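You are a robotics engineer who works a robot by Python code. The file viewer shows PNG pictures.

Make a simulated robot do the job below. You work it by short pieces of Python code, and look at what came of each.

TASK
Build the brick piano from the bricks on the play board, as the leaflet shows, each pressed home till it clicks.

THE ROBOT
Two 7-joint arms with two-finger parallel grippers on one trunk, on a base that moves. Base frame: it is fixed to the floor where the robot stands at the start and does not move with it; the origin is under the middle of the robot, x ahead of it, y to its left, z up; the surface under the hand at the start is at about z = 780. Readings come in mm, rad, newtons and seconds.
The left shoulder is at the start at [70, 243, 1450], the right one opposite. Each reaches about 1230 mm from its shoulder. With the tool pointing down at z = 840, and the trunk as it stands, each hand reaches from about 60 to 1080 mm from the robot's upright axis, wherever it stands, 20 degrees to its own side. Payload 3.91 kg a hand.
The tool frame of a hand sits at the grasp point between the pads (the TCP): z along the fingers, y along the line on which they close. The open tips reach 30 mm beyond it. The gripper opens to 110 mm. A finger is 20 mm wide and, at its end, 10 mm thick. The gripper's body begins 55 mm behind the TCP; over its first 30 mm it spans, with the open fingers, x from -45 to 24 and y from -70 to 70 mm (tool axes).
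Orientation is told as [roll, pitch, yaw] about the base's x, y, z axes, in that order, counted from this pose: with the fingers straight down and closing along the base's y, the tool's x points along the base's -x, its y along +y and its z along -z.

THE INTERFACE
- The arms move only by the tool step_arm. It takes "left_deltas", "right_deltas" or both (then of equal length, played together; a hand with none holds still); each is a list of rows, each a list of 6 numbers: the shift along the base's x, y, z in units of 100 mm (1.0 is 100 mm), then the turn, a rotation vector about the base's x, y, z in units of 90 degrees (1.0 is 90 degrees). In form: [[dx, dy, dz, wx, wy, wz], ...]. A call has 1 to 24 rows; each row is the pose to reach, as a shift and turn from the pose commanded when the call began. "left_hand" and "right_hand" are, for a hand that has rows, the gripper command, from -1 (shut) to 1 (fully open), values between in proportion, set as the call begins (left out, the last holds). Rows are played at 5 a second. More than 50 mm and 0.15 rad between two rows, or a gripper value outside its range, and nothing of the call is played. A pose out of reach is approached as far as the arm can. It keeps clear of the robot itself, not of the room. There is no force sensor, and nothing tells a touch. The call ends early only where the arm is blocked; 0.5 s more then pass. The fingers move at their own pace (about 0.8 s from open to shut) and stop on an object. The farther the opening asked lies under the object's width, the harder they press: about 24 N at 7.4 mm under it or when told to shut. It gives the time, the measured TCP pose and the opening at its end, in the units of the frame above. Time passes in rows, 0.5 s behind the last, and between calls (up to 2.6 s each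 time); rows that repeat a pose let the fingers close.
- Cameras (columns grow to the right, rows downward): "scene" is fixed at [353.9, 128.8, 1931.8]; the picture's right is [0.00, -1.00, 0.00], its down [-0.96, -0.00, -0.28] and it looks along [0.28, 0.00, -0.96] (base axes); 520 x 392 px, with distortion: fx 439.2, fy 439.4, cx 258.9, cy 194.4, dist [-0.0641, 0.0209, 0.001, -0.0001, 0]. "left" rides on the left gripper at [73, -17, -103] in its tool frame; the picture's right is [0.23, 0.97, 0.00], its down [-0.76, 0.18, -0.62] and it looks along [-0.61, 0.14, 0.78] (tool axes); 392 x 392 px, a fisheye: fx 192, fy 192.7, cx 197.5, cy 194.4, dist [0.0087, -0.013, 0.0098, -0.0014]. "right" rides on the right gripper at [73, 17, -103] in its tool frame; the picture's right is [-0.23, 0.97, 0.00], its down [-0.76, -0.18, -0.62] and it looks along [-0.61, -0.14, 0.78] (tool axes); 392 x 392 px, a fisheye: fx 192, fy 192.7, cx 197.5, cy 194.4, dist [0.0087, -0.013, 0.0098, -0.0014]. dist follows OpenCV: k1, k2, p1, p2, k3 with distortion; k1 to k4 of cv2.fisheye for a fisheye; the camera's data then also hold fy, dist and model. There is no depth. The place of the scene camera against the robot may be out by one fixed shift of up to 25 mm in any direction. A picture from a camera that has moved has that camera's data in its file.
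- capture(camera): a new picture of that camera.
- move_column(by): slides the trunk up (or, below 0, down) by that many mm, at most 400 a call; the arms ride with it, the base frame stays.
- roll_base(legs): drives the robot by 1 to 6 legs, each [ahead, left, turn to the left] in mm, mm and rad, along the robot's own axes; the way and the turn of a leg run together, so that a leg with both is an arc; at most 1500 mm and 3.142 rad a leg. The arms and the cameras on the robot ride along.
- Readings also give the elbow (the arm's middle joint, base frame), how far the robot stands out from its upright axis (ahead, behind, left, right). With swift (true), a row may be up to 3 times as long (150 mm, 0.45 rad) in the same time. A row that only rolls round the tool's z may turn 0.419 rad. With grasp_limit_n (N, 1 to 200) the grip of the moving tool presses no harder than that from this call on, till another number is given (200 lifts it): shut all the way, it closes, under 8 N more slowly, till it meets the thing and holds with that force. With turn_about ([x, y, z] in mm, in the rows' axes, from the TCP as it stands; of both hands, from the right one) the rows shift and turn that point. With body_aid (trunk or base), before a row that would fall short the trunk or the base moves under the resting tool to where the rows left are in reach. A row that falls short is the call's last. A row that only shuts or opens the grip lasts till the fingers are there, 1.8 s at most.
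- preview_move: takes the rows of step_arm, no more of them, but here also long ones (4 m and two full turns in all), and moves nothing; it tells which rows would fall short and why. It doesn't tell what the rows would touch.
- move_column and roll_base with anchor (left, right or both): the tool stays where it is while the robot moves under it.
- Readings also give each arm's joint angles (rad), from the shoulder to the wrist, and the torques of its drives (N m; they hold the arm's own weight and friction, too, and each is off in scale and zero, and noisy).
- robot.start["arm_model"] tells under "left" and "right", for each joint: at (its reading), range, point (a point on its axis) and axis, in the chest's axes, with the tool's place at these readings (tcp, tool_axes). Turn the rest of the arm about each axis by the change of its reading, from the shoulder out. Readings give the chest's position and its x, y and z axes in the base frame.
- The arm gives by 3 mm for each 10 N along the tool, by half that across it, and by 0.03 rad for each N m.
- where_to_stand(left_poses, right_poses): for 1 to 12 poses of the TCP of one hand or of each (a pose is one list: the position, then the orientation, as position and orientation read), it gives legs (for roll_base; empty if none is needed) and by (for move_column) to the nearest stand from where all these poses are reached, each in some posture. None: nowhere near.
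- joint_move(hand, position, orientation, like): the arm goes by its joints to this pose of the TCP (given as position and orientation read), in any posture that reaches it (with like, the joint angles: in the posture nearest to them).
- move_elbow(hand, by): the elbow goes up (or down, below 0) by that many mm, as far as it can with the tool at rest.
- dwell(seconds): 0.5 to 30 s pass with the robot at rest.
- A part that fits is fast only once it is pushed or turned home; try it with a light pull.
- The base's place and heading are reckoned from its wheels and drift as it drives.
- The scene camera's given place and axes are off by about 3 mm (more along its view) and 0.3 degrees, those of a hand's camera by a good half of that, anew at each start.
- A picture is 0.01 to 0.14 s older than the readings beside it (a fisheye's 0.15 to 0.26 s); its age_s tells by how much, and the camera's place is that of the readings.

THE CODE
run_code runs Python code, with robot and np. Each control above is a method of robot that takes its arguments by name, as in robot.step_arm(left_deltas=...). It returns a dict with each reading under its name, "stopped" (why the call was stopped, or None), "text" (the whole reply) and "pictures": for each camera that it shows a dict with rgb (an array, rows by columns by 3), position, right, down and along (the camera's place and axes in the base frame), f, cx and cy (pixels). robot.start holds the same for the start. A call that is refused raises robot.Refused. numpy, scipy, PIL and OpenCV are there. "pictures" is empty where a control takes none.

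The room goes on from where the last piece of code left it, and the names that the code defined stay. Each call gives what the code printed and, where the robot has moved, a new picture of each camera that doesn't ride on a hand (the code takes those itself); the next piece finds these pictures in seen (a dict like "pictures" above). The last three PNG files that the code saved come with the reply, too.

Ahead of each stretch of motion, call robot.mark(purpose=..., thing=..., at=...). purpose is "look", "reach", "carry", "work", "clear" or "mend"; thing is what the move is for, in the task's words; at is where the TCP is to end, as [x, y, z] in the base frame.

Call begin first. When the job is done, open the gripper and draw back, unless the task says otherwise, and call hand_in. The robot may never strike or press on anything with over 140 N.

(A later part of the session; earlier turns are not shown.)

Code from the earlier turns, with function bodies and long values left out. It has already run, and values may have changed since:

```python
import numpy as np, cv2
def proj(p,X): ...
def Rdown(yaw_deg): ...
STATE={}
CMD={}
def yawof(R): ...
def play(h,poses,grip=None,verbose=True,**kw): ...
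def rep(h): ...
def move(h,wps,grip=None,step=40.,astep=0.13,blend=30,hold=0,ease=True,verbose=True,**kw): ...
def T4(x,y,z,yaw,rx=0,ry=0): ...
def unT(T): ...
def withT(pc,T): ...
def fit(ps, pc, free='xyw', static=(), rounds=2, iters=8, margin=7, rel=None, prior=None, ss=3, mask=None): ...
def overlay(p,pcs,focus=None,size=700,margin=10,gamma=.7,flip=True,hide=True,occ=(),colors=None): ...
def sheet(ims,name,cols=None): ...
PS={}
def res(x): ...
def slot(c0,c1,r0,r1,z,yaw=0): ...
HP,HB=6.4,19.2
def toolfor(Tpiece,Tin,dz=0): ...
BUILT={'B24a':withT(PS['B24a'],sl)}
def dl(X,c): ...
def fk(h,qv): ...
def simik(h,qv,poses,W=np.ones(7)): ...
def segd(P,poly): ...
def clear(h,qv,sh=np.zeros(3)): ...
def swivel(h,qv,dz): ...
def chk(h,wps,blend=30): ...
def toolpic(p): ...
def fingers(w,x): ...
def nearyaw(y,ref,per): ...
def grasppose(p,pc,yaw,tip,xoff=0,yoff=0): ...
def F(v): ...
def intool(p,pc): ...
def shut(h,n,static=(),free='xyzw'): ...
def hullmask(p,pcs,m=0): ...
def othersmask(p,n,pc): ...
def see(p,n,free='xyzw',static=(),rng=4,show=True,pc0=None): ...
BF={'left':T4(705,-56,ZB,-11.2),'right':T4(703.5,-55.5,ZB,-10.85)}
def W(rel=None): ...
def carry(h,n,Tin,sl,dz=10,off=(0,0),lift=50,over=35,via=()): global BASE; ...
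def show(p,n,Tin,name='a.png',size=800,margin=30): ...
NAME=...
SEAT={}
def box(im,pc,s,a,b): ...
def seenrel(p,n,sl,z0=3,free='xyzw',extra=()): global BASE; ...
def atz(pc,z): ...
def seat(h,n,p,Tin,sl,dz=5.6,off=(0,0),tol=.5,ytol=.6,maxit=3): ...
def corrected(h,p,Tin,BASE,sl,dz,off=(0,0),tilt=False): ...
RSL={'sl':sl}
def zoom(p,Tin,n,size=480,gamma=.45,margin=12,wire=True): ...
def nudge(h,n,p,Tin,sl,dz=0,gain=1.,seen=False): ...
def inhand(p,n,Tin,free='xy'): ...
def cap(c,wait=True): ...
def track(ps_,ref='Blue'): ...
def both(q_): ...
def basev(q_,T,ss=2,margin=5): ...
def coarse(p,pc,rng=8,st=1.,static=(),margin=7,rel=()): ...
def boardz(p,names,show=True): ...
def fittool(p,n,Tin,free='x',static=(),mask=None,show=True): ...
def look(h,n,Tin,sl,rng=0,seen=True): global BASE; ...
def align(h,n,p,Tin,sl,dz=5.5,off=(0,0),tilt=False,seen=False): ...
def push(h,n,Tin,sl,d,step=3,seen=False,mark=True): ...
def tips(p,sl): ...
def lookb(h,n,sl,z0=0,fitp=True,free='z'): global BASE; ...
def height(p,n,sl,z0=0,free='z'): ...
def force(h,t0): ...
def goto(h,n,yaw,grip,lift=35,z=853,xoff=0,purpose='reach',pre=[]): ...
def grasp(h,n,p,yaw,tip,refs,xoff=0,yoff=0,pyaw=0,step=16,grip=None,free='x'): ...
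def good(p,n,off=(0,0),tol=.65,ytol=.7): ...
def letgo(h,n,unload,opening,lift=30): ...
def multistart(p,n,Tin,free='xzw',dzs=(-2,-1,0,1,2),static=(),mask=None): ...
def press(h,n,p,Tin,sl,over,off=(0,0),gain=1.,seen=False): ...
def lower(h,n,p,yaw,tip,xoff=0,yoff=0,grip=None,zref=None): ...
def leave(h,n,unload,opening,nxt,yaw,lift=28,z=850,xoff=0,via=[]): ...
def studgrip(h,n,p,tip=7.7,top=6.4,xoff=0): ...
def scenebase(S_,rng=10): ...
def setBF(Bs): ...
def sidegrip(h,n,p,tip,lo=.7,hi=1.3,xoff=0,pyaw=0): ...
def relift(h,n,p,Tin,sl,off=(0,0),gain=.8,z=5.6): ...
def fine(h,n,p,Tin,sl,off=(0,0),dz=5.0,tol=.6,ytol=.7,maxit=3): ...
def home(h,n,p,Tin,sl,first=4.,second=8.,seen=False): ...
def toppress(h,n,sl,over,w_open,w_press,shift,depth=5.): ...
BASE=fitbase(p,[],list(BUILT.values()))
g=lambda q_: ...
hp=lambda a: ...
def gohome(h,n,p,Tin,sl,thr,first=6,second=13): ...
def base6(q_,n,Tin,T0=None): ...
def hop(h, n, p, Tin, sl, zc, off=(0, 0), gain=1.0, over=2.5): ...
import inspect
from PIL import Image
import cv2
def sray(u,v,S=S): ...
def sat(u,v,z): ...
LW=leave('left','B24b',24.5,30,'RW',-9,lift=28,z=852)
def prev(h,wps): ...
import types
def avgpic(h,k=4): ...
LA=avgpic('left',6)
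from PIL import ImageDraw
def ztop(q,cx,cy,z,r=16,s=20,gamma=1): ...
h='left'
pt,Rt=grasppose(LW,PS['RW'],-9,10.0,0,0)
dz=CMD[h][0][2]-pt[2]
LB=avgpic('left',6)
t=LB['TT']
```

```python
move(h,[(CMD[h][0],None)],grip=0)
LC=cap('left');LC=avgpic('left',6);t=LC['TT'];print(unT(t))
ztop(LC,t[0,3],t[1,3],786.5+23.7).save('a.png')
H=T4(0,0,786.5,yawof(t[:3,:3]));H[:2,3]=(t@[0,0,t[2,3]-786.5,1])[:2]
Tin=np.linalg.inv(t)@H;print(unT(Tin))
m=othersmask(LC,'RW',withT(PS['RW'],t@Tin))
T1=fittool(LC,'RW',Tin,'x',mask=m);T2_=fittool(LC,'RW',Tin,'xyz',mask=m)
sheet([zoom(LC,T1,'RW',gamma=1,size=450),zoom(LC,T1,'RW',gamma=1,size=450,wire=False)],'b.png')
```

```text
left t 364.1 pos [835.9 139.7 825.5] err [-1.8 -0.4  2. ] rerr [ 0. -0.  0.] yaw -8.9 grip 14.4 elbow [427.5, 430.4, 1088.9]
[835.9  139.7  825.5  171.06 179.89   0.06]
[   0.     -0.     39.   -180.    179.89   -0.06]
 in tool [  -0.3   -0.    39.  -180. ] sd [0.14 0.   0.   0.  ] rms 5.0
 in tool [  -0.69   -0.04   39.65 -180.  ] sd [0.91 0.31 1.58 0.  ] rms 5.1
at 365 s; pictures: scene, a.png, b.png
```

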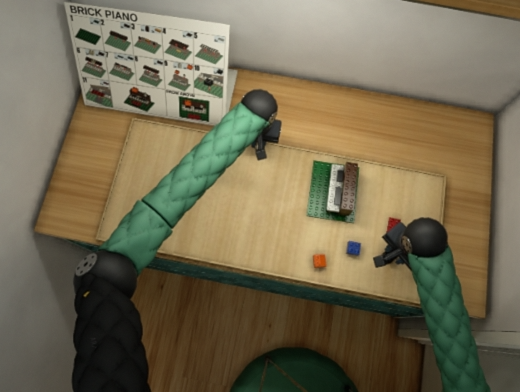

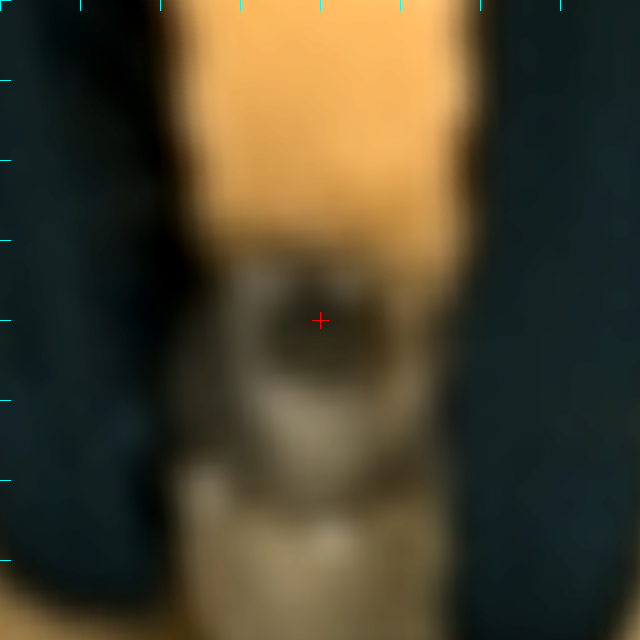

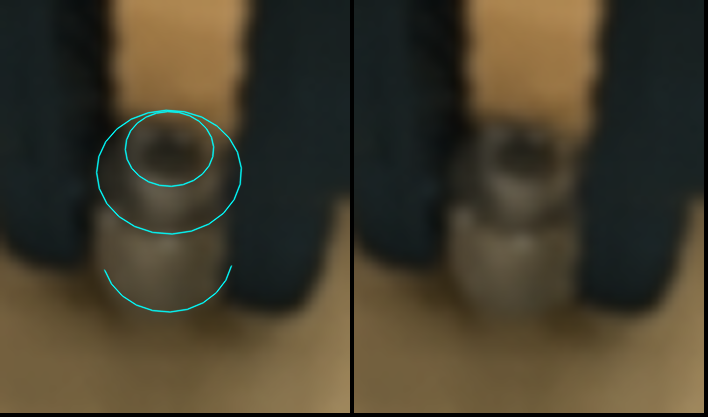

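```python
Tin[0,3]=0.2
sl=slot(7,7,2,2,2*HP+3*HB);RSL['sl']=sl
pt,Rt=toolfor(BF['left']@sl,Tin,8);print(pt,yawof(Rt))
c=CMD['left'][0]
p0,R0=CMD['left'];r=robot.preview_move(left_deltas=[list((a-p0)/100)+[0,0,0] for a in (c+[0,0,90],pt+[0,0,30],pt-[0,0,18])]);print(r['text'][:300])
if 'every row' in r['text']:
    p=carry('left','RW',Tin,sl,dz=8,lift=50,over=28)
    Image.fromarray(p['rgb']).resize((900,900),Image.LANCZOS).save('a.png')
```

```text
[658.92 -84.07 903.4 ] -8.920025779047322
every row is in reach
 clearance 226 elbow [ 412.  348. 1042.] q [ 0.67  0.26 -1.1   1.65  0.71 -1.73  0.94]
left t 367.3 pos [658.5 -83.6 904.2] err [-0.4  0.5  0.8] rerr [ 0.   -0.   -0.16] yaw -8.9 grip 14.4 elbow [410.2, 352.1, 1041.8]
 base [706.49 -72.8  787.7  -17.7 ] sd [0.05 0.03 0.09 0.03] rms 9.4
 hand-rel [-3.17 -1.62  6.5  -0.3   0.12  0.04]
 seen-rel [-6.59 -2.02 13.03 -0.3 ] sd [0.52 0.19 1.05 0.  ] rms 4.9
at 368 s; pictures: scene, a.png
```

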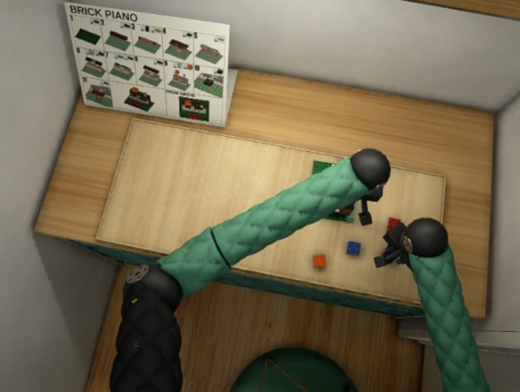

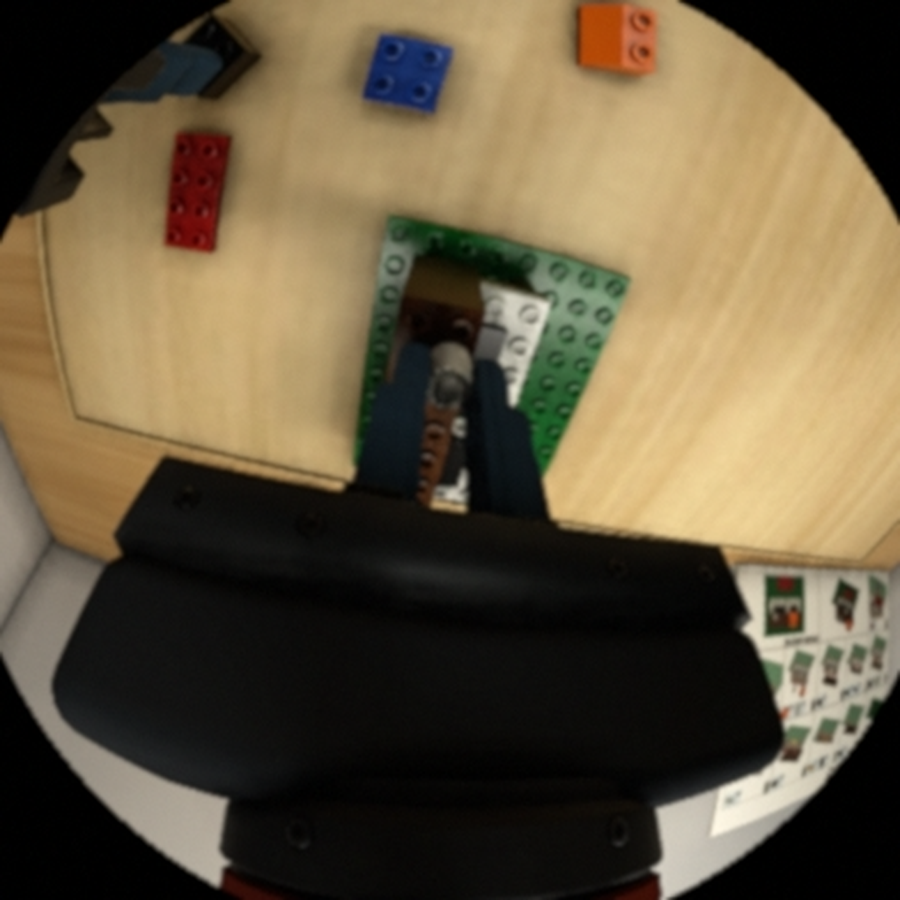

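```python
print(STATE['left_orientation'],STATE['left_position'],STATE['stopped'],yawof(CMD['left'][1]),unT(p['TT']),STATE['left_joint angles'],STATE['left_joint torques'])
print(p['state']['left_orientation'] if 'left_orientation' in p['state'] else p['state'])
t,R,pts,axs=fk('left',STATE['left_joint angles']);print(t,yawof(R))
print(STATE['right_position'],STATE['right_orientation'])
print(scenebase(seen['scene']) if False else '')
Image.fromarray(seen['scene']['rgb'][130:300,270:460]).resize((950,850),Image.BICUBIC).save('a.png')
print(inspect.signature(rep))
```

```text
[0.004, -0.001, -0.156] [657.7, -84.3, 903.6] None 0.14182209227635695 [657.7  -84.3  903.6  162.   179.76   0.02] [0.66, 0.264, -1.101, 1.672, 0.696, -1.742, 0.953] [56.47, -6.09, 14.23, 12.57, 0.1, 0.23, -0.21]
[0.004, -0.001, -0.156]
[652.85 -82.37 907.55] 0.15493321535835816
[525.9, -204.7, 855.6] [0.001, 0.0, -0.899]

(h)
at 368 s; pictures: a.png
```

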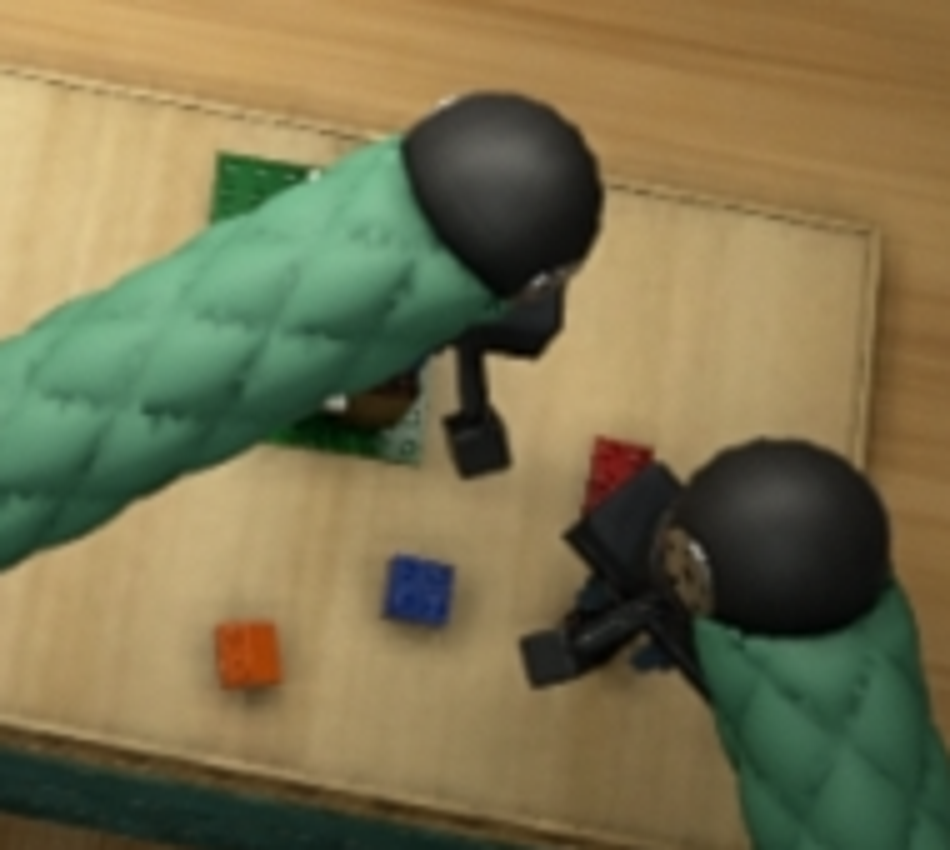

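```python
R0=np.diag([-1.,1.,-1.])
import dis
def gl(code):
    s={i.argval for i in dis.get_instructions(code) if i.opname in('LOAD_GLOBAL','LOAD_NAME')}
    for k_ in code.co_consts:
        if isinstance(k_,types.CodeType): s|=gl(k_)
    return s
mine={'S','c','r','h','d','t','R','H','B','m','x','W_','T1','T2_','L2','LA','LB','LC','pc','sd','vs','ims','q','z','e','pt','Rt','dz','c0','p0','Rot','im','Hs','X2','k','v','o','a','f','R0','pts','axs','yw','cands','LW','RK'}
for k_,v_ in list(globals().items()):
    if isinstance(v_,types.FunctionType) and k_ not in('least_squares',):
        u_=gl(v_.__code__)&mine
        if u_: print(k_,u_)
print(yawof(CMD['left'][1]),yawof(CMD['right'][1]))
BASE=withT(BASE,BF['left'])
p=look('left','RW',Tin,sl,rng=4)
```

```text
ori2R {'Rot', 'R0'}
R2ori {'Rot', 'R0'}
lookpose {'LC'}
path {'Rot'}
play {'Rot'}
rep {'Rot'}
leaf {'LC'}
T4 {'Rot'}
unT {'Rot'}
res {'Rot'}
dl {'d'}
fk {'Rot'}
simik {'Rot'}
-8.920036303682803 -51.600000000000016
 base [704.41 -65.31 786.92  -8.95] sd [0.04 0.03 0.08 0.03] rms 9.2
 hand-rel [-3.35 -1.87  7.28  0.02  0.11 -0.  ]
 seen-rel [-6.91 -2.32 14.12  0.02] sd [0.52 0.18 1.04 0.  ] rms 4.7
at 368 s; pictures: none, as the robot has not moved
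```

```python
LD=avgpic('left',6)
Wd=[BASE]+W()
Ta=fittool(LD,'RW',Tin,'x',static=Wd);Tb=fittool(LD,'RW',Tin,'xy',static=Wd);Tc=fittool(LD,'RW',Tin,'xyz',static=Wd)
sheet([zoom(LD,Ta,'RW',gamma=.8,size=500),zoom(LD,Ta,'RW',gamma=.8,size=500,wire=False)],'a.png')
t=LD['TT'];ztop(LD,t[0,3],t[1,3],t[2,3]-39+23.7,r=20,s=16).save('b.png')
ztop(LD,t[0,3],t[1,3],t[2,3]-39,r=20,s=16).save('c.png')
```

```text
in tool [   0.57   -0.     39.   -180.  ] sd [0.11 0.   0.   0.  ] rms 4.7
 in tool [   0.44    0.45   39.   -180.  ] sd [0.12 0.2  0.   0.  ] rms 4.6
 in tool [   3.79   -0.43   32.07 -180.  ] sd [0.41 0.2  0.87 0.  ] rms 4.6
at 368 s; pictures: a.png, b.png, c.png
```

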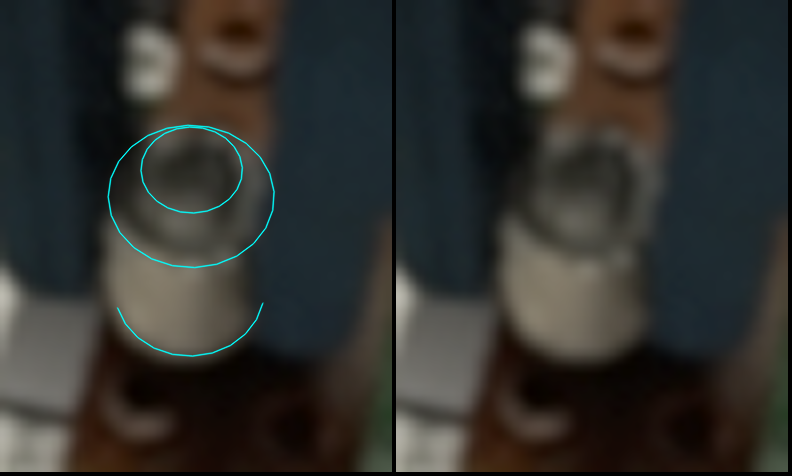

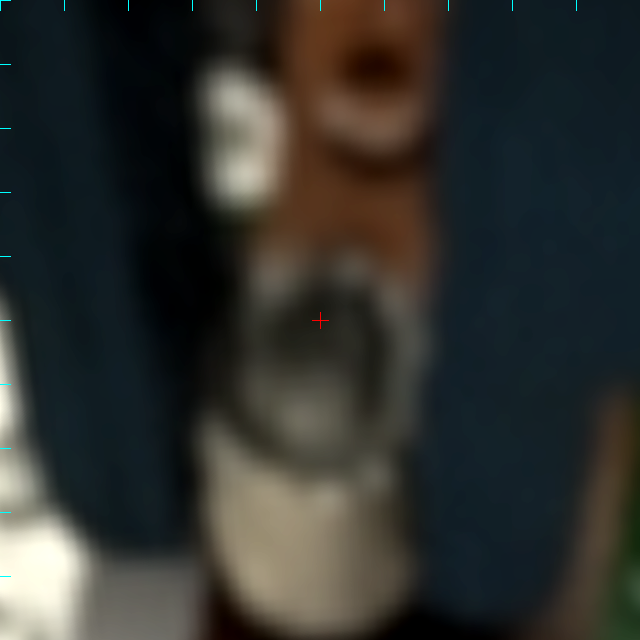

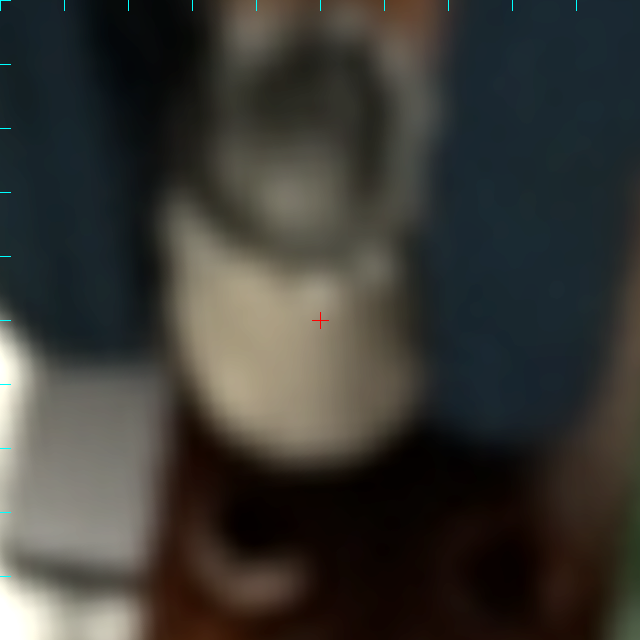

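```python
Tin[0,3]=0.65;Tin[1,3]=0.15
p=look('left','RW',Tin,sl,seen=False)
p=align('left','RW',p,Tin,sl,dz=5.3,off=(0,0));print(tips(p,sl)[:3],STATE['left_joint torques'])
```

```text
base [704.4  -65.33 786.94  -8.97] sd [0.04 0.03 0.08 0.03] rms 9.2
 hand-rel [-3.78 -1.72  7.26  0.03  0.11 -0.  ]
 shift [ 4.    1.11 -1.96]
left t 368.5 pos [660.7 -83.8 902.4] err [-2.2 -0.8  1. ] rerr [ 0. -0. -0.] yaw -8.9 grip 14.4 elbow [409.7, 351.4, 1044.5]
 base [703.55 -65.58 787.23  -8.88] sd [0.04 0.03 0.08 0.03] rms 9.4
 hand-rel [-0.13 -0.31  5.67 -0.06  0.11 -0.  ]
[ 0.51 -0.5  14.67] [55.54, -6.92, 13.41, 12.16, 0.09, 0.18, -0.16]
at 369 s; pictures: scene
```

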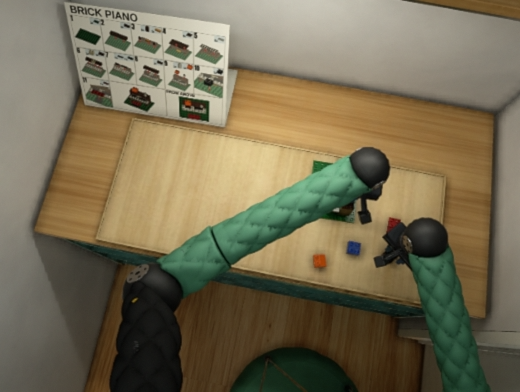

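```python
SEAT['left']=CMD['left'][0]-[0,0,p['e'][2]]
p=push('left','RW',Tin,sl,6.5,step=2.5);print(tips(p,sl)[:3],STATE['left_joint torques'])
LD=avgpic('left',3)
Ta=fittool(LD,'RW',Tin,'z',static=[BASE]+W())
sheet([zoom(LD,Tin,'RW',gamma=.8,size=500),zoom(LD,Ta,'RW',gamma=.8,size=500,wire=False)],'a.png')
```

```text
left t 369.8 pos [662.2 -83.1 899.7] err [-0.7 -0.1  4.8] rerr [ 0.01 -0.   -0.  ] yaw -9.0 grip 14.4 elbow [410.4, 349.3, 1045.4]
 dF about 8 N
 base [704.64 -64.1  787.68  -9.06] sd [0.04 0.04 0.08 0.03] rms 9.2
 hand-rel [ 0.59 -1.14  2.62  0.06  0.23 -0.  ]
[ 1.23 -1.35 11.62] [50.16, -6.27, 10.71, 8.83, 0.13, 0.61, -0.14]
 in tool [   0.65    0.15   38.36 -180.  ] sd [0.   0.   0.26 0.  ] rms 5.3
at 370 s; pictures: scene, a.png
```

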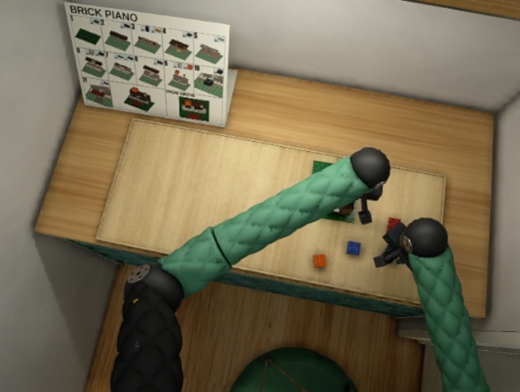

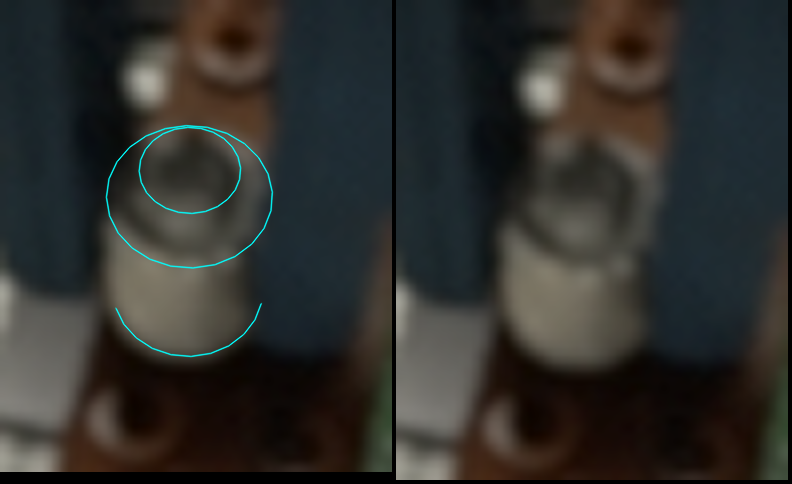

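```python
LD=avgpic('left',8)
Hh=withT(PS['RW'],LD['TT']@Tin)
Wd=[withT(v,p['base']@v['T']) for v in BUILT.values()]
Bd=withT(BUILT['B24d'],p['base']@BUILT['B24d']['T'])
oth=[withT(v,p['base']@v['T']) for k,v in BUILT.items() if k!='B24d']
for fr in ('xy','xyz','xyzw'):
    pc,x,sd,vs=fit(LD,Bd,fr,static=[Hh,BASE]+oth)
    Bx=pc['T']@np.linalg.inv(BUILT['B24d']['T']);print(fr,unT(np.linalg.inv(Bx@sl)@Hh['T'])[:4],sd[:4],vs[0].rms)
im=overlay(LD,[Bd,Hh],size=800,margin=5,gamma=.6);im2=overlay(LD,[],focus=[Bd,Hh],size=800,margin=5,gamma=.6) if False else None
im.save('a.png')
```

```text
xy [ 1.69 -1.05  2.62  0.06] [0.21 0.11 0.   0.  ] 7.055084415472525
xyz [ 1.27 -1.25  3.79  0.06] [0.43 0.12 0.95 0.  ] 7.045769577900323
xyzw [ 1.02 -1.23  4.23  0.66] [0.4  0.15 0.89 0.36] 7.03052490896154
Traceback (most recent call last):
  File "code196", line 11, in <module>
    im.save('a.png')
    ^^^^^^^
AttributeError: 'numpy.ndarray' object has no attribute 'save'. Did you mean: 'ravel'?
at 370 s; pictures: none, as the robot has not moved
```

```python
sheet([im],'a.png')
```

```text
at 370 s; pictures: a.png
```

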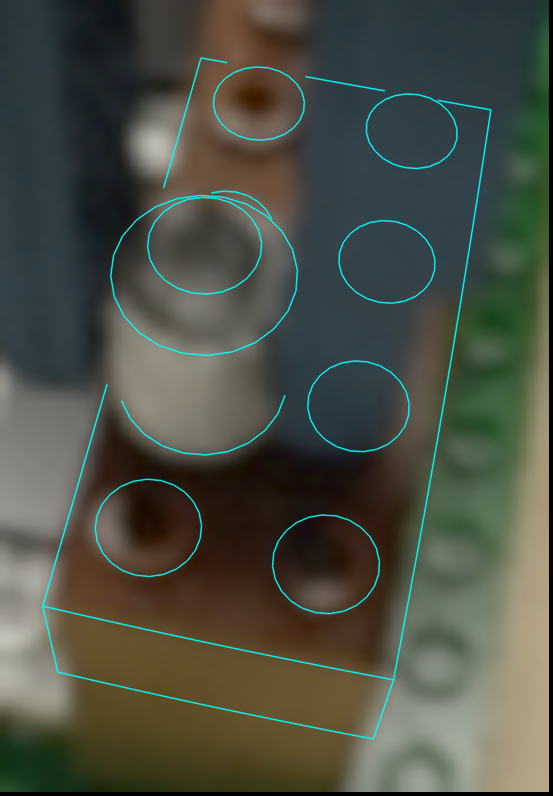

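```python
p=push('left','RW',Tin,sl,3.0,step=2.5,mark=False);print(tips(p,sl)[:3],STATE['left_joint torques'])
LD=avgpic('left',4)
Ta=fittool(LD,'RW',Tin,'z',static=[BASE]+W())
```

```text
left t 370.8 pos [662.2 -83.3 899.6] err [-0.7 -0.3  7.7] rerr [ 0.01 -0.   -0.  ] yaw -9.0 grip 14.4 elbow [412.6, 349.7, 1044.7]
 dF about 8 N
 base [704.61 -64.11 787.78  -9.01] sd [0.05 0.04 0.09 0.03] rms 8.5
 hand-rel [ 0.62 -1.22  2.42  0.02  0.34 -0.  ]
[ 1.26 -1.44 11.42] [45.05, -4.45, 8.51, 5.91, 0.06, 0.8, -0.09]
 in tool [   0.65    0.15   38.65 -180.  ] sd [0.   0.   0.27 0.  ] rms 4.9
at 371 s; pictures: scene
```

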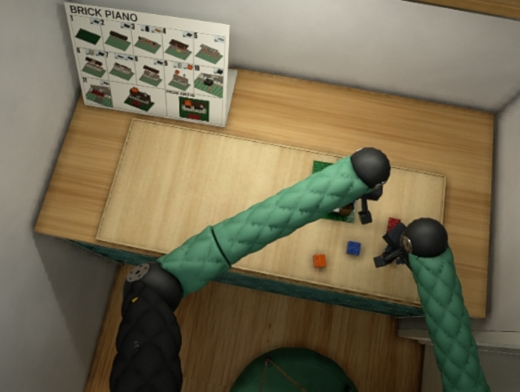

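```python
p=hop('left','RW',p,Tin,sl,zc=2.7,off=(0.4,0),gain=.9,over=3.5)
```

```text
left t 372.7 pos [662.6 -82.8 899.6] err [-0.3 -1.   4.6] rerr [ 0.01 -0.   -0.  ] yaw -8.9 grip 14.4 elbow [411.5, 352.6, 1046.1]
 base [704.69 -63.84 787.48  -8.89] sd [0.05 0.04 0.09 0.03] rms 8.6
 hand-rel [ 0.76 -0.87  2.72 -0.05  0.17  0.11]
 tips [ 1.42 -1.07 11.72] [52.56, -3.81, 11.88, 8.07, -0.25, 0.48, -0.14]
at 373 s; pictures: scene
```

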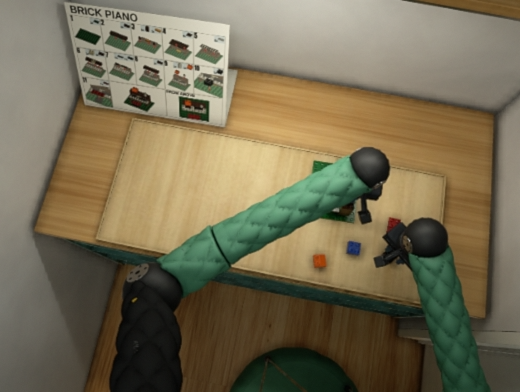

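```python
p=hop('left','RW',p,Tin,sl,zc=2.7,off=(0.2,0),gain=1.0,over=3.5)
```

```text
left t 374.6 pos [661.2 -83.9 900.3] err [-1.3 -3.   5.3] rerr [ 0.01 -0.   -0.  ] yaw -8.9 grip 14.4 elbow [411.1, 352.1, 1042.9]
 base [704.18 -65.47 787.78  -8.89] sd [0.04 0.03 0.09 0.03] rms 8.8
 hand-rel [-0.26 -0.5   3.12 -0.05  0.17  0.06]
 tips [ 0.39 -0.7  12.12] [48.25, -2.88, 10.4, 7.68, 0.05, 0.42, -0.07]
at 375 s; pictures: scene
```

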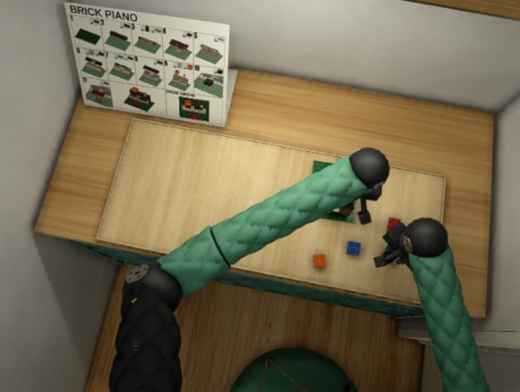

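```python
p=hop('left','RW',p,Tin,sl,zc=3.1,off=(0.6,-0.05),gain=.9,over=3.9)
```

```text
left t 376.5 pos [662.1 -82.5 899.4] err [-1.2 -1.9  4.4] rerr [ 0.01 -0.   -0.  ] yaw -8.9 grip 14.4 elbow [410.0, 351.5, 1042.5]
 base [704.57 -64.85 786.98  -8.93] sd [0.05 0.03 0.09 0.03] rms 8.7
 hand-rel [ 0.23  0.33  3.02 -0.01  0.17  0.06]
 tips [ 0.88  0.13 12.02] [50.75, -4.56, 10.84, 8.69, -0.02, 0.31, -0.08]
at 377 s; pictures: scene
```

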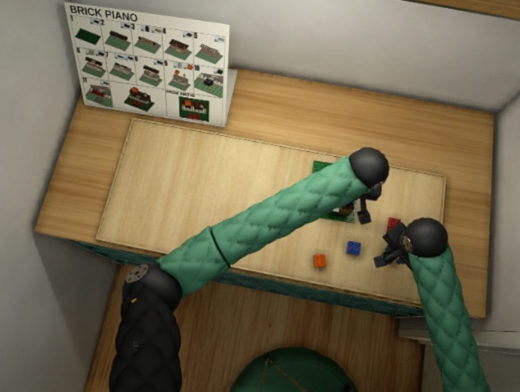

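```python
p=push('left','RW',Tin,sl,4.0,step=2.5);print(tips(p,sl)[:3],STATE['left_joint torques'])
LD=avgpic('left',6)
Ta=fittool(LD,'RW',Tin,'z',static=[BASE]+W())
Hh=withT(PS['RW'],LD['TT']@Tin)
Bd=withT(BUILT['B24d'],p['base']@BUILT['B24d']['T'])
sheet([overlay(LD,[Bd,Hh],size=800,margin=5,gamma=.6)],'a.png')
```

```text
left t 377.7 pos [662.1 -82.5 899.4] err [-1.2 -1.9  8.4] rerr [ 0.01 -0.   -0.  ] yaw -8.9 grip 14.4 elbow [406.4, 351.3, 1040.8]
 dF about 14 N
 base [704.56 -64.8  786.98  -8.91] sd [0.05 0.03 0.09 0.03] rms 9.1
 hand-rel [ 0.24  0.3   3.02 -0.03  0.17  0.06]
[ 0.89  0.11 12.02] [41.82, -2.12, 7.66, 3.26, -0.15, 0.7, -0.2]
 in tool [   0.65    0.15   38.51 -180.  ] sd [0.   0.   0.28 0.  ] rms 4.7
at 378 s; pictures: scene, a.png
```

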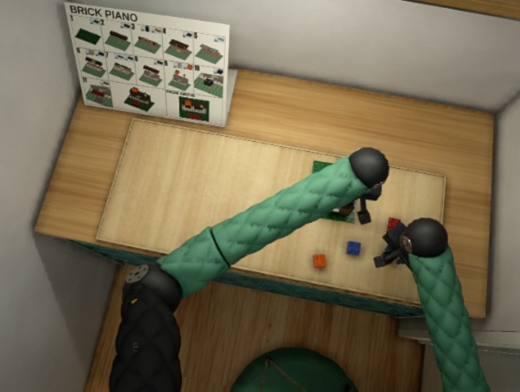

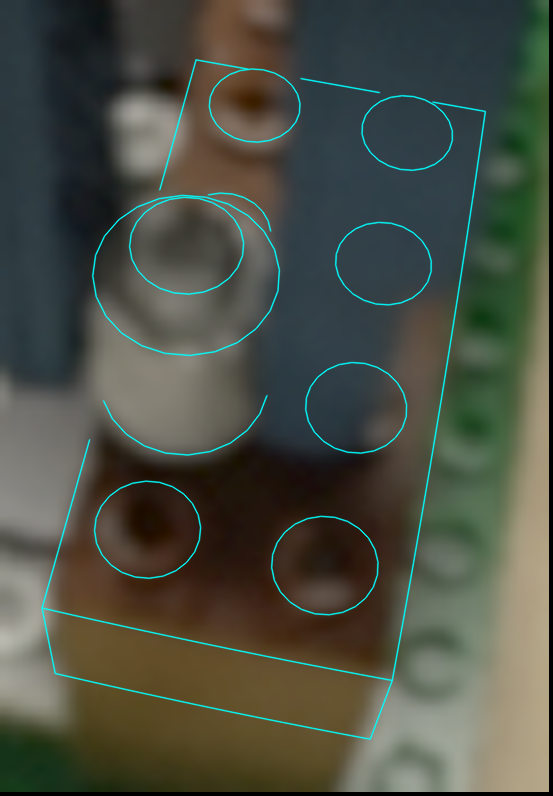

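```python
LD=avgpic('left',16)
def plane(q,T,r=(34,26),s=14,gamma=.6,marks=(),circ=()):
    xs=r[0]-np.arange(2*r[0]*s)/s; ys=r[1]-np.arange(2*r[1]*s)/s
    X,Y=np.meshgrid(xs,ys,indexing='ij');P=np.stack([X.ravel(),Y.ravel(),np.zeros(X.size)],1)@T[:3,:3].T+T[:3,3]
    uv=proj(q,P).reshape(X.shape+(2,)).astype(np.float32)
    im=cv2.remap(q['rgb'],uv[...,0],uv[...,1],cv2.INTER_CUBIC).astype(float)
    im=Image.fromarray((np.clip(im/np.percentile(im,97),0,1)**gamma*255).astype(np.uint8));d=ImageDraw.Draw(im)
    for (x,y) in marks:
        u,v=(r[1]-y)*s,(r[0]-x)*s;d.line([(u-6,v),(u+6,v)],fill='cyan');d.line([(u,v-6),(u,v+6)],fill='cyan')
    for (x,y,rr) in circ:
        u,v=(r[1]-y)*s,(r[0]-x)*s
        for a in range(0,360,15): d.point((u+rr*s*np.cos(np.radians(a)),v+rr*s*np.sin(np.radians(a))),fill='yellow');d.ellipse([u+rr*s*np.cos(np.radians(a))-1,v+rr*s*np.sin(np.radians(a))-1,u+rr*s*np.cos(np.radians(a))+1,v+rr*s*np.sin(np.radians(a))+1],fill='yellow')
    return im
Tp=p['base']@sl@T4(0,0,4.5,0)
mk_=[(0,0),(-16,0),(-16,-16),(32,0),(48,0)]
plane(LD,Tp@T4(8,-4,0,0),r=(36,22),s=14,marks=[(a-8,b+4) for a,b in mk_],circ=[(-8,4,7.8)]+[(a-8,b+4,4.7) for a,b in mk_[1:]]).save('a.png')
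```

```text
at 378 s; pictures: a.png
```

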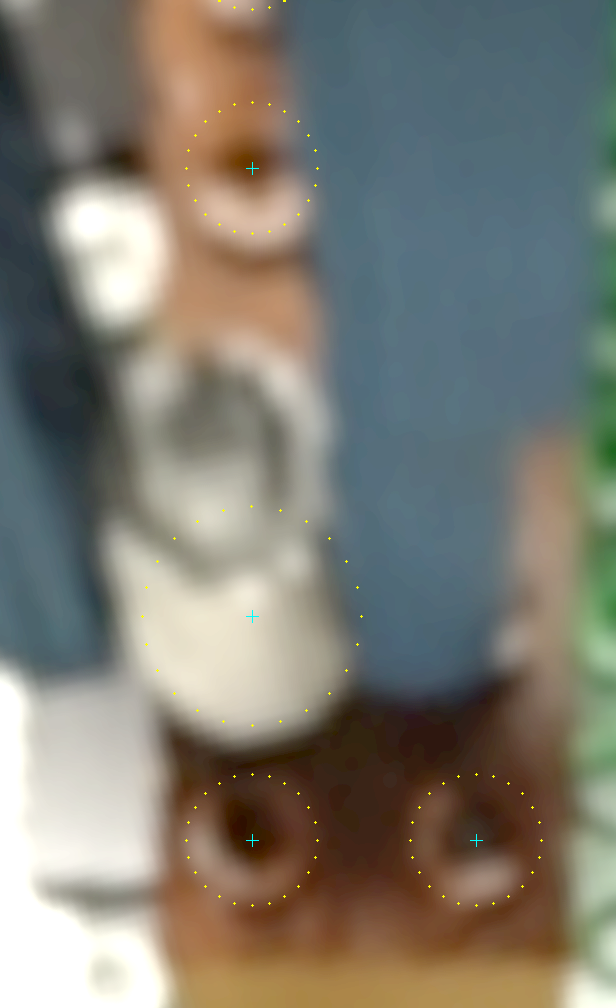

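```python
p=hop('left','RW',p,Tin,sl,zc=3.0,off=(1.55,-0.2),gain=1.,over=4.0)
LD=avgpic('left',10)
Tp=p['base']@sl@T4(0,0,4.5,0)
plane(LD,Tp@T4(8,-4,0,0),r=(36,22),s=14,marks=[(a-8,b+4) for a,b in mk_],circ=[(-8,4,7.8)]+[(a-8,b+4,4.7) for a,b in mk_[1:]]).save('a.png')
```

```text
left t 379.6 pos [663.1 -83.9 900.2] err [-1.4 -2.6  5.4] rerr [ 0. -0. -0.] yaw -8.9 grip 14.4 elbow [410.7, 350.8, 1044.3]
 base [703.55 -64.83 787.75  -8.83] sd [0.05 0.04 0.09 0.03] rms 8.4
 hand-rel [ 2.17 -0.71  3.05 -0.11  0.06 -0.06]
 tips [ 2.8  -0.89 12.05] [49.22, -3.34, 10.17, 9.23, 0.24, -0.1, -0.17]
at 380 s; pictures: scene, a.png
```

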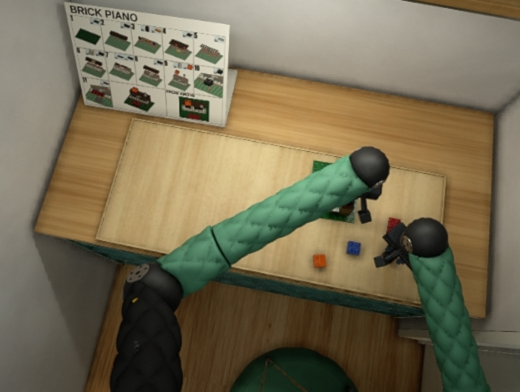

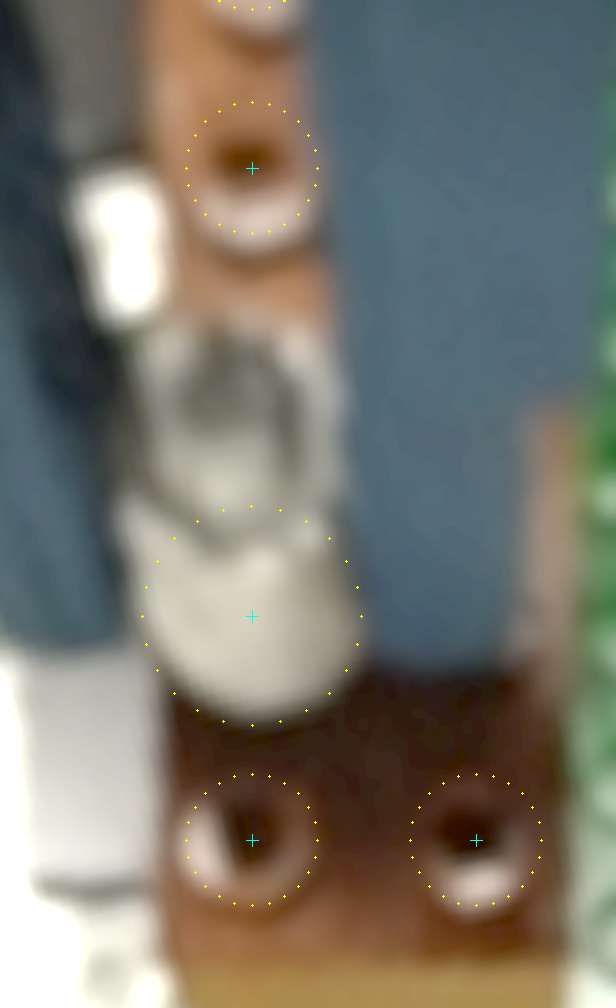

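```python
p=push('left','RW',Tin,sl,4.0,step=2.5);print(tips(p,sl)[:3],STATE['left_joint torques'])
LD=avgpic('left',10)
Ta=fittool(LD,'RW',Tin,'z',static=[BASE]+W())
Tp=p['base']@sl@T4(0,0,4.5,0)
plane(LD,Tp@T4(8,-4,0,0),r=(36,22),s=14,marks=[(a-8,b+4) for a,b in mk_],circ=[(-8,4,7.8)]+[(a-8,b+4,4.7) for a,b in mk_[1:]]).save('a.png')
```

```text
left t 380.7 pos [662.8 -83.8 900.2] err [-1.7 -2.5  9.4] rerr [ 0. -0. -0.] yaw -8.9 grip 14.4 elbow [410.1, 351.4, 1043.9]
 dF about 12 N
 base [703.33 -64.68 788.19  -8.73] sd [0.05 0.03 0.09 0.03] rms 9.0
 hand-rel [ 2.29 -0.69  2.61 -0.2   0.17  0.06]
[ 2.94 -0.89 11.61] [41.72, -1.89, 6.82, 4.43, 0.19, 0.35, -0.23]
 in tool [   0.65    0.15   38.63 -180.  ] sd [0.   0.   0.28 0.  ] rms 5.3
at 381 s; pictures: scene, a.png
```

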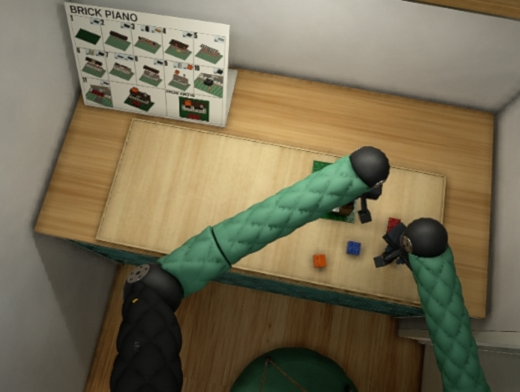

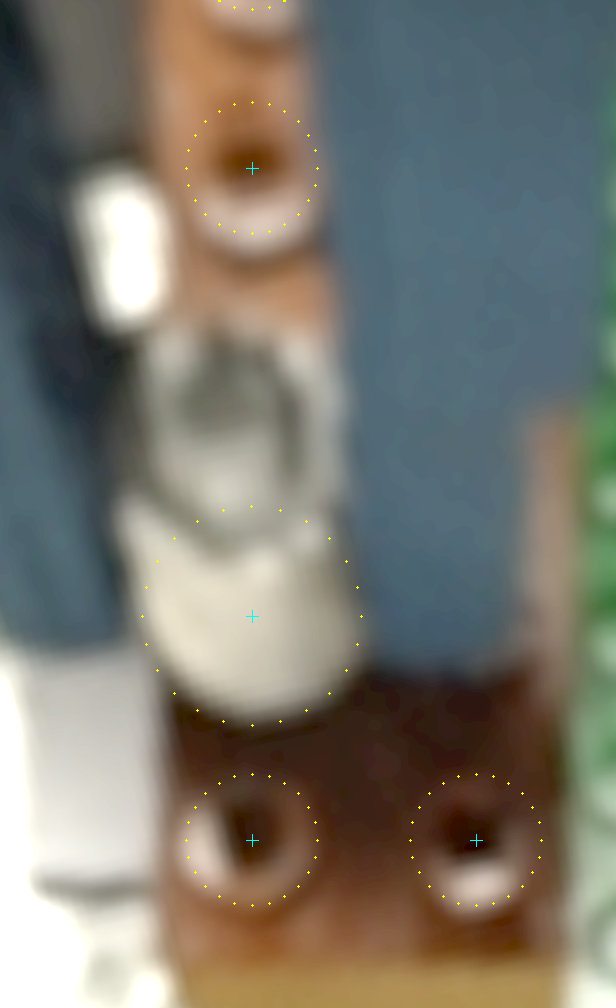

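```python
e=p['e']
p=hop('left','RW',p,Tin,sl,zc=3.0,off=(e[0]-.72,e[1]+.4),gain=1.,over=4.5)
```

```text
left t 382.6 pos [662.5 -81.6 900.3] err [-1.4 -0.8  6. ] rerr [ 0.01 -0.   -0.  ] yaw -8.9 grip 14.4 elbow [411.8, 351.7, 1040.4]
 base [704.92 -63.83 787.91  -8.87] sd [0.05 0.04 0.09 0.03] rms 8.5
 hand-rel [ 0.27  0.26  2.99 -0.07  0.17  0.06]
 tips [ 0.92  0.06 11.99] [48.45, -3.14, 10.4, 7.55, -0.1, 0.25, -0.22]
at 383 s; pictures: scene
```

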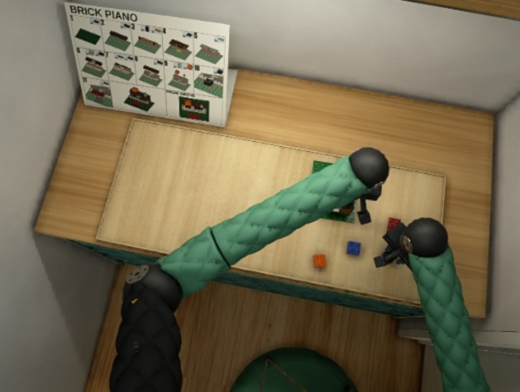

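```python
def slide(h,n,p,Tin,sl,zc,dxy,light=1.5,over=4.5,k=4):
    R=CMD[h][1];d=(p['base']@sl)[:3,:3]@[dxy[0],dxy[1],0];s=np.r_[CMD[h][0][:2],SEAT[h][2]+zc]
    robot.mark(purpose='mend',thing=NAME[n],at=F(s+d))
    ps=[(s-[0,0,light],R)]+[(s+d*(i+1)/k-[0,0,light],R) for i in range(k)]+[(s+d-[0,0,(light+over)/2],R),(s+d-[0,0,over],R)]
    play(h,ps)
    p=look(h,n,Tin,sl,seen=False);print(' tips',tips(p,sl)[:3],STATE[h+'_joint torques']);return p
p=slide('left','RW',p,Tin,sl,3.0,(1.6,-.55),light=1.2)
```

```text
left t 385.0 pos [663.2 -83.  896.2] err [-2.2 -1.4  1.9] rerr [ 0.01  0.   -0.  ] yaw -8.9 grip 14.4 elbow [408.7, 349.8, 1041.5]
 base [704.54 -65.08 787.33  -8.87] sd [0.04 0.03 0.08 0.03] rms 9.6
 hand-rel [ 1.11  0.38 -0.63 -0.07  0.23  0.11]
 tips [1.77 0.18 8.37] [53.58, -4.96, 13.09, 11.06, 0.04, 0.24, -0.14]
at 385 s; pictures: scene
```

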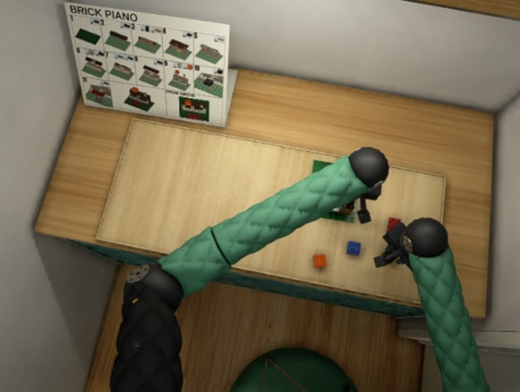

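```python
p=push('left','RW',Tin,sl,6.5,step=2.5);print(tips(p,sl)[:3],STATE['left_joint torques'])
LD=avgpic('left',6)
Ta=fittool(LD,'RW',Tin,'z',static=[BASE]+W())
Tp=p['base']@sl
plane(LD,Tp@T4(8,-4,0,0),r=(36,22),s=14,marks=[(-8,4)],circ=[(-8,4,7.8)]).save('a.png')
```

```text
left t 386.4 pos [663.4 -81.7 895.2] err [-2.  -0.1  7.4] rerr [ 0.01 -0.   -0.  ] yaw -8.9 grip 14.4 elbow [413.8, 349.1, 1040.5]
 dF about 11 N
 base [704.97 -63.9  787.26  -8.98] sd [0.05 0.04 0.09 0.03] rms 8.2
 hand-rel [ 1.07  0.31 -1.46  0.04  0.23  0.06]
[1.72 0.11 7.54] [45.18, -5.81, 7.93, 7.84, 0.27, 0.65, -0.11]
 in tool [   0.65    0.15   38.35 -180.  ] sd [0.   0.   0.46 0.  ] rms 4.7
at 387 s; pictures: scene, a.png
```

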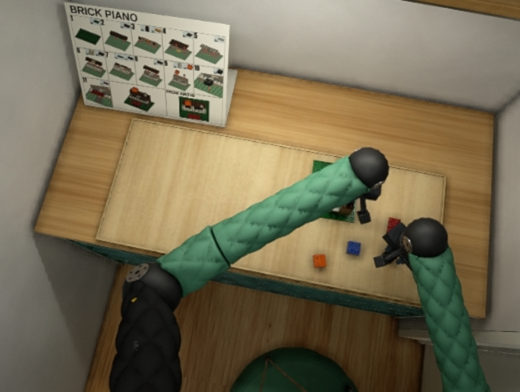

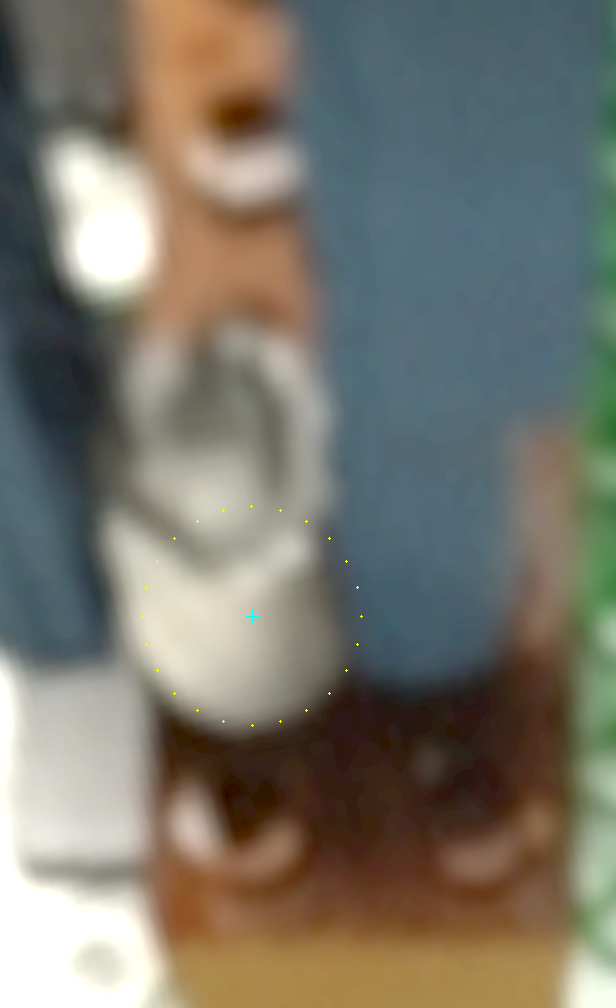

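```python
p=push('left','RW',Tin,sl,2.5,step=2.5,mark=False);print(tips(p,sl)[:3],STATE['left_joint torques'])
pc=see(p,'Or',free='xyw',rng=6,pc0=withT(PS['Or'],T4(514.5,-22,787.3,185)))
sheet([zoom(p,intool(p,pc),'Or',gamma=.8,size=400)],'a.png')
c=CMD['left'][0]
prev('left',[(c+[0,0,40],-9),((570,-30,920),-55),((514,-21,865),-85),((514,-21,823),-85),((514,-21,900),-85),((630,-20,935),0),((732,-103,925),81),((732,-103,880),81)])
```

```text
left t 387.3 pos [663.5 -81.7 895.2] err [-1.9 -0.1  9.9] rerr [ 0.01 -0.   -0.  ] yaw -8.9 grip 14.4 elbow [411.3, 351.5, 1042.9]
 dF about 7 N
 base [705.15 -63.91 787.21  -8.87] sd [0.04 0.03 0.08 0.03] rms 9.3
 hand-rel [ 1.02  0.3  -1.51 -0.06  0.23  0.11]
[1.68 0.1  7.49] [41.03, -3.58, 7.05, 3.11, -0.11, 1.1, -0.13]
  Or [ 515.62  -18.37  787.3  -174.87] d [1.12 3.63 0.3  0.13] sd [0.08 0.05 0.   0.25] rms 7.8
every row is in reach
at 388 s; pictures: scene, a.png
```

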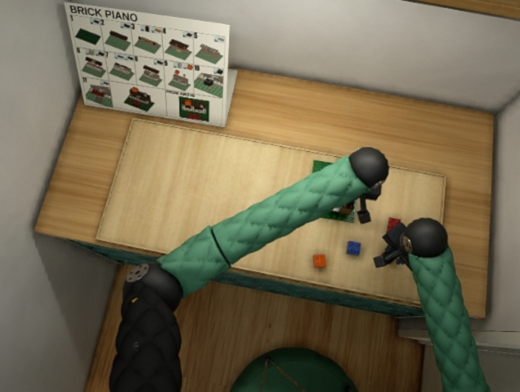

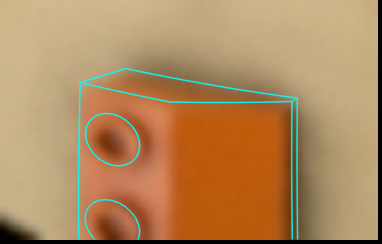

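```python
BUILT['RW']=withT(PS['RW'],sl); BF['left']=BASE['T'].copy(); RSL['sl']=None
PS['Or']=withT(PS['Or'],T4(515.6,-18.6,787.3,185.1))
LO=leave('left','RW',9,44,'Or',-84.9,lift=32,z=853,xoff=2,via=[(np.array([590,-40,925.]),Rdown(-45))])
PS['Or']=see(LO,'Or',rng=4);print(unT(intool(LO,PS['Or'])))
sheet([zoom(LO,intool(LO,PS['Or']),'Or',gamma=.8,size=400),zoom(LO,intool(LO,PS['Or']),'Or',gamma=.8,size=400,wire=False)],'b.png')
Image.fromarray(LO['rgb']).resize((900,900),Image.LANCZOS).save('a.png')
```

```text
clearance 208 elbow [ 394.  465. 1076.] q [ 0.71  0.49 -1.47  1.88  0.76 -1.5  -0.11]
left t 393.5 pos [514.9 -17.  855.4] err [-0.5 -0.4  2.4] rerr [-0. -0.  0.] yaw -84.7 grip 43.5 elbow [398.4, 469.3, 1086.5]
  Or [ 513.22  -16.89  794.82 -175.71] d [-2.38  1.71  7.52 -0.81] sd [0.13 0.23 0.56 0.4 ] rms 7.4
[  0.23  -1.79  60.68 -88.97 179.94   0.12]
at 394 s; pictures: scene, b.png, a.png
```

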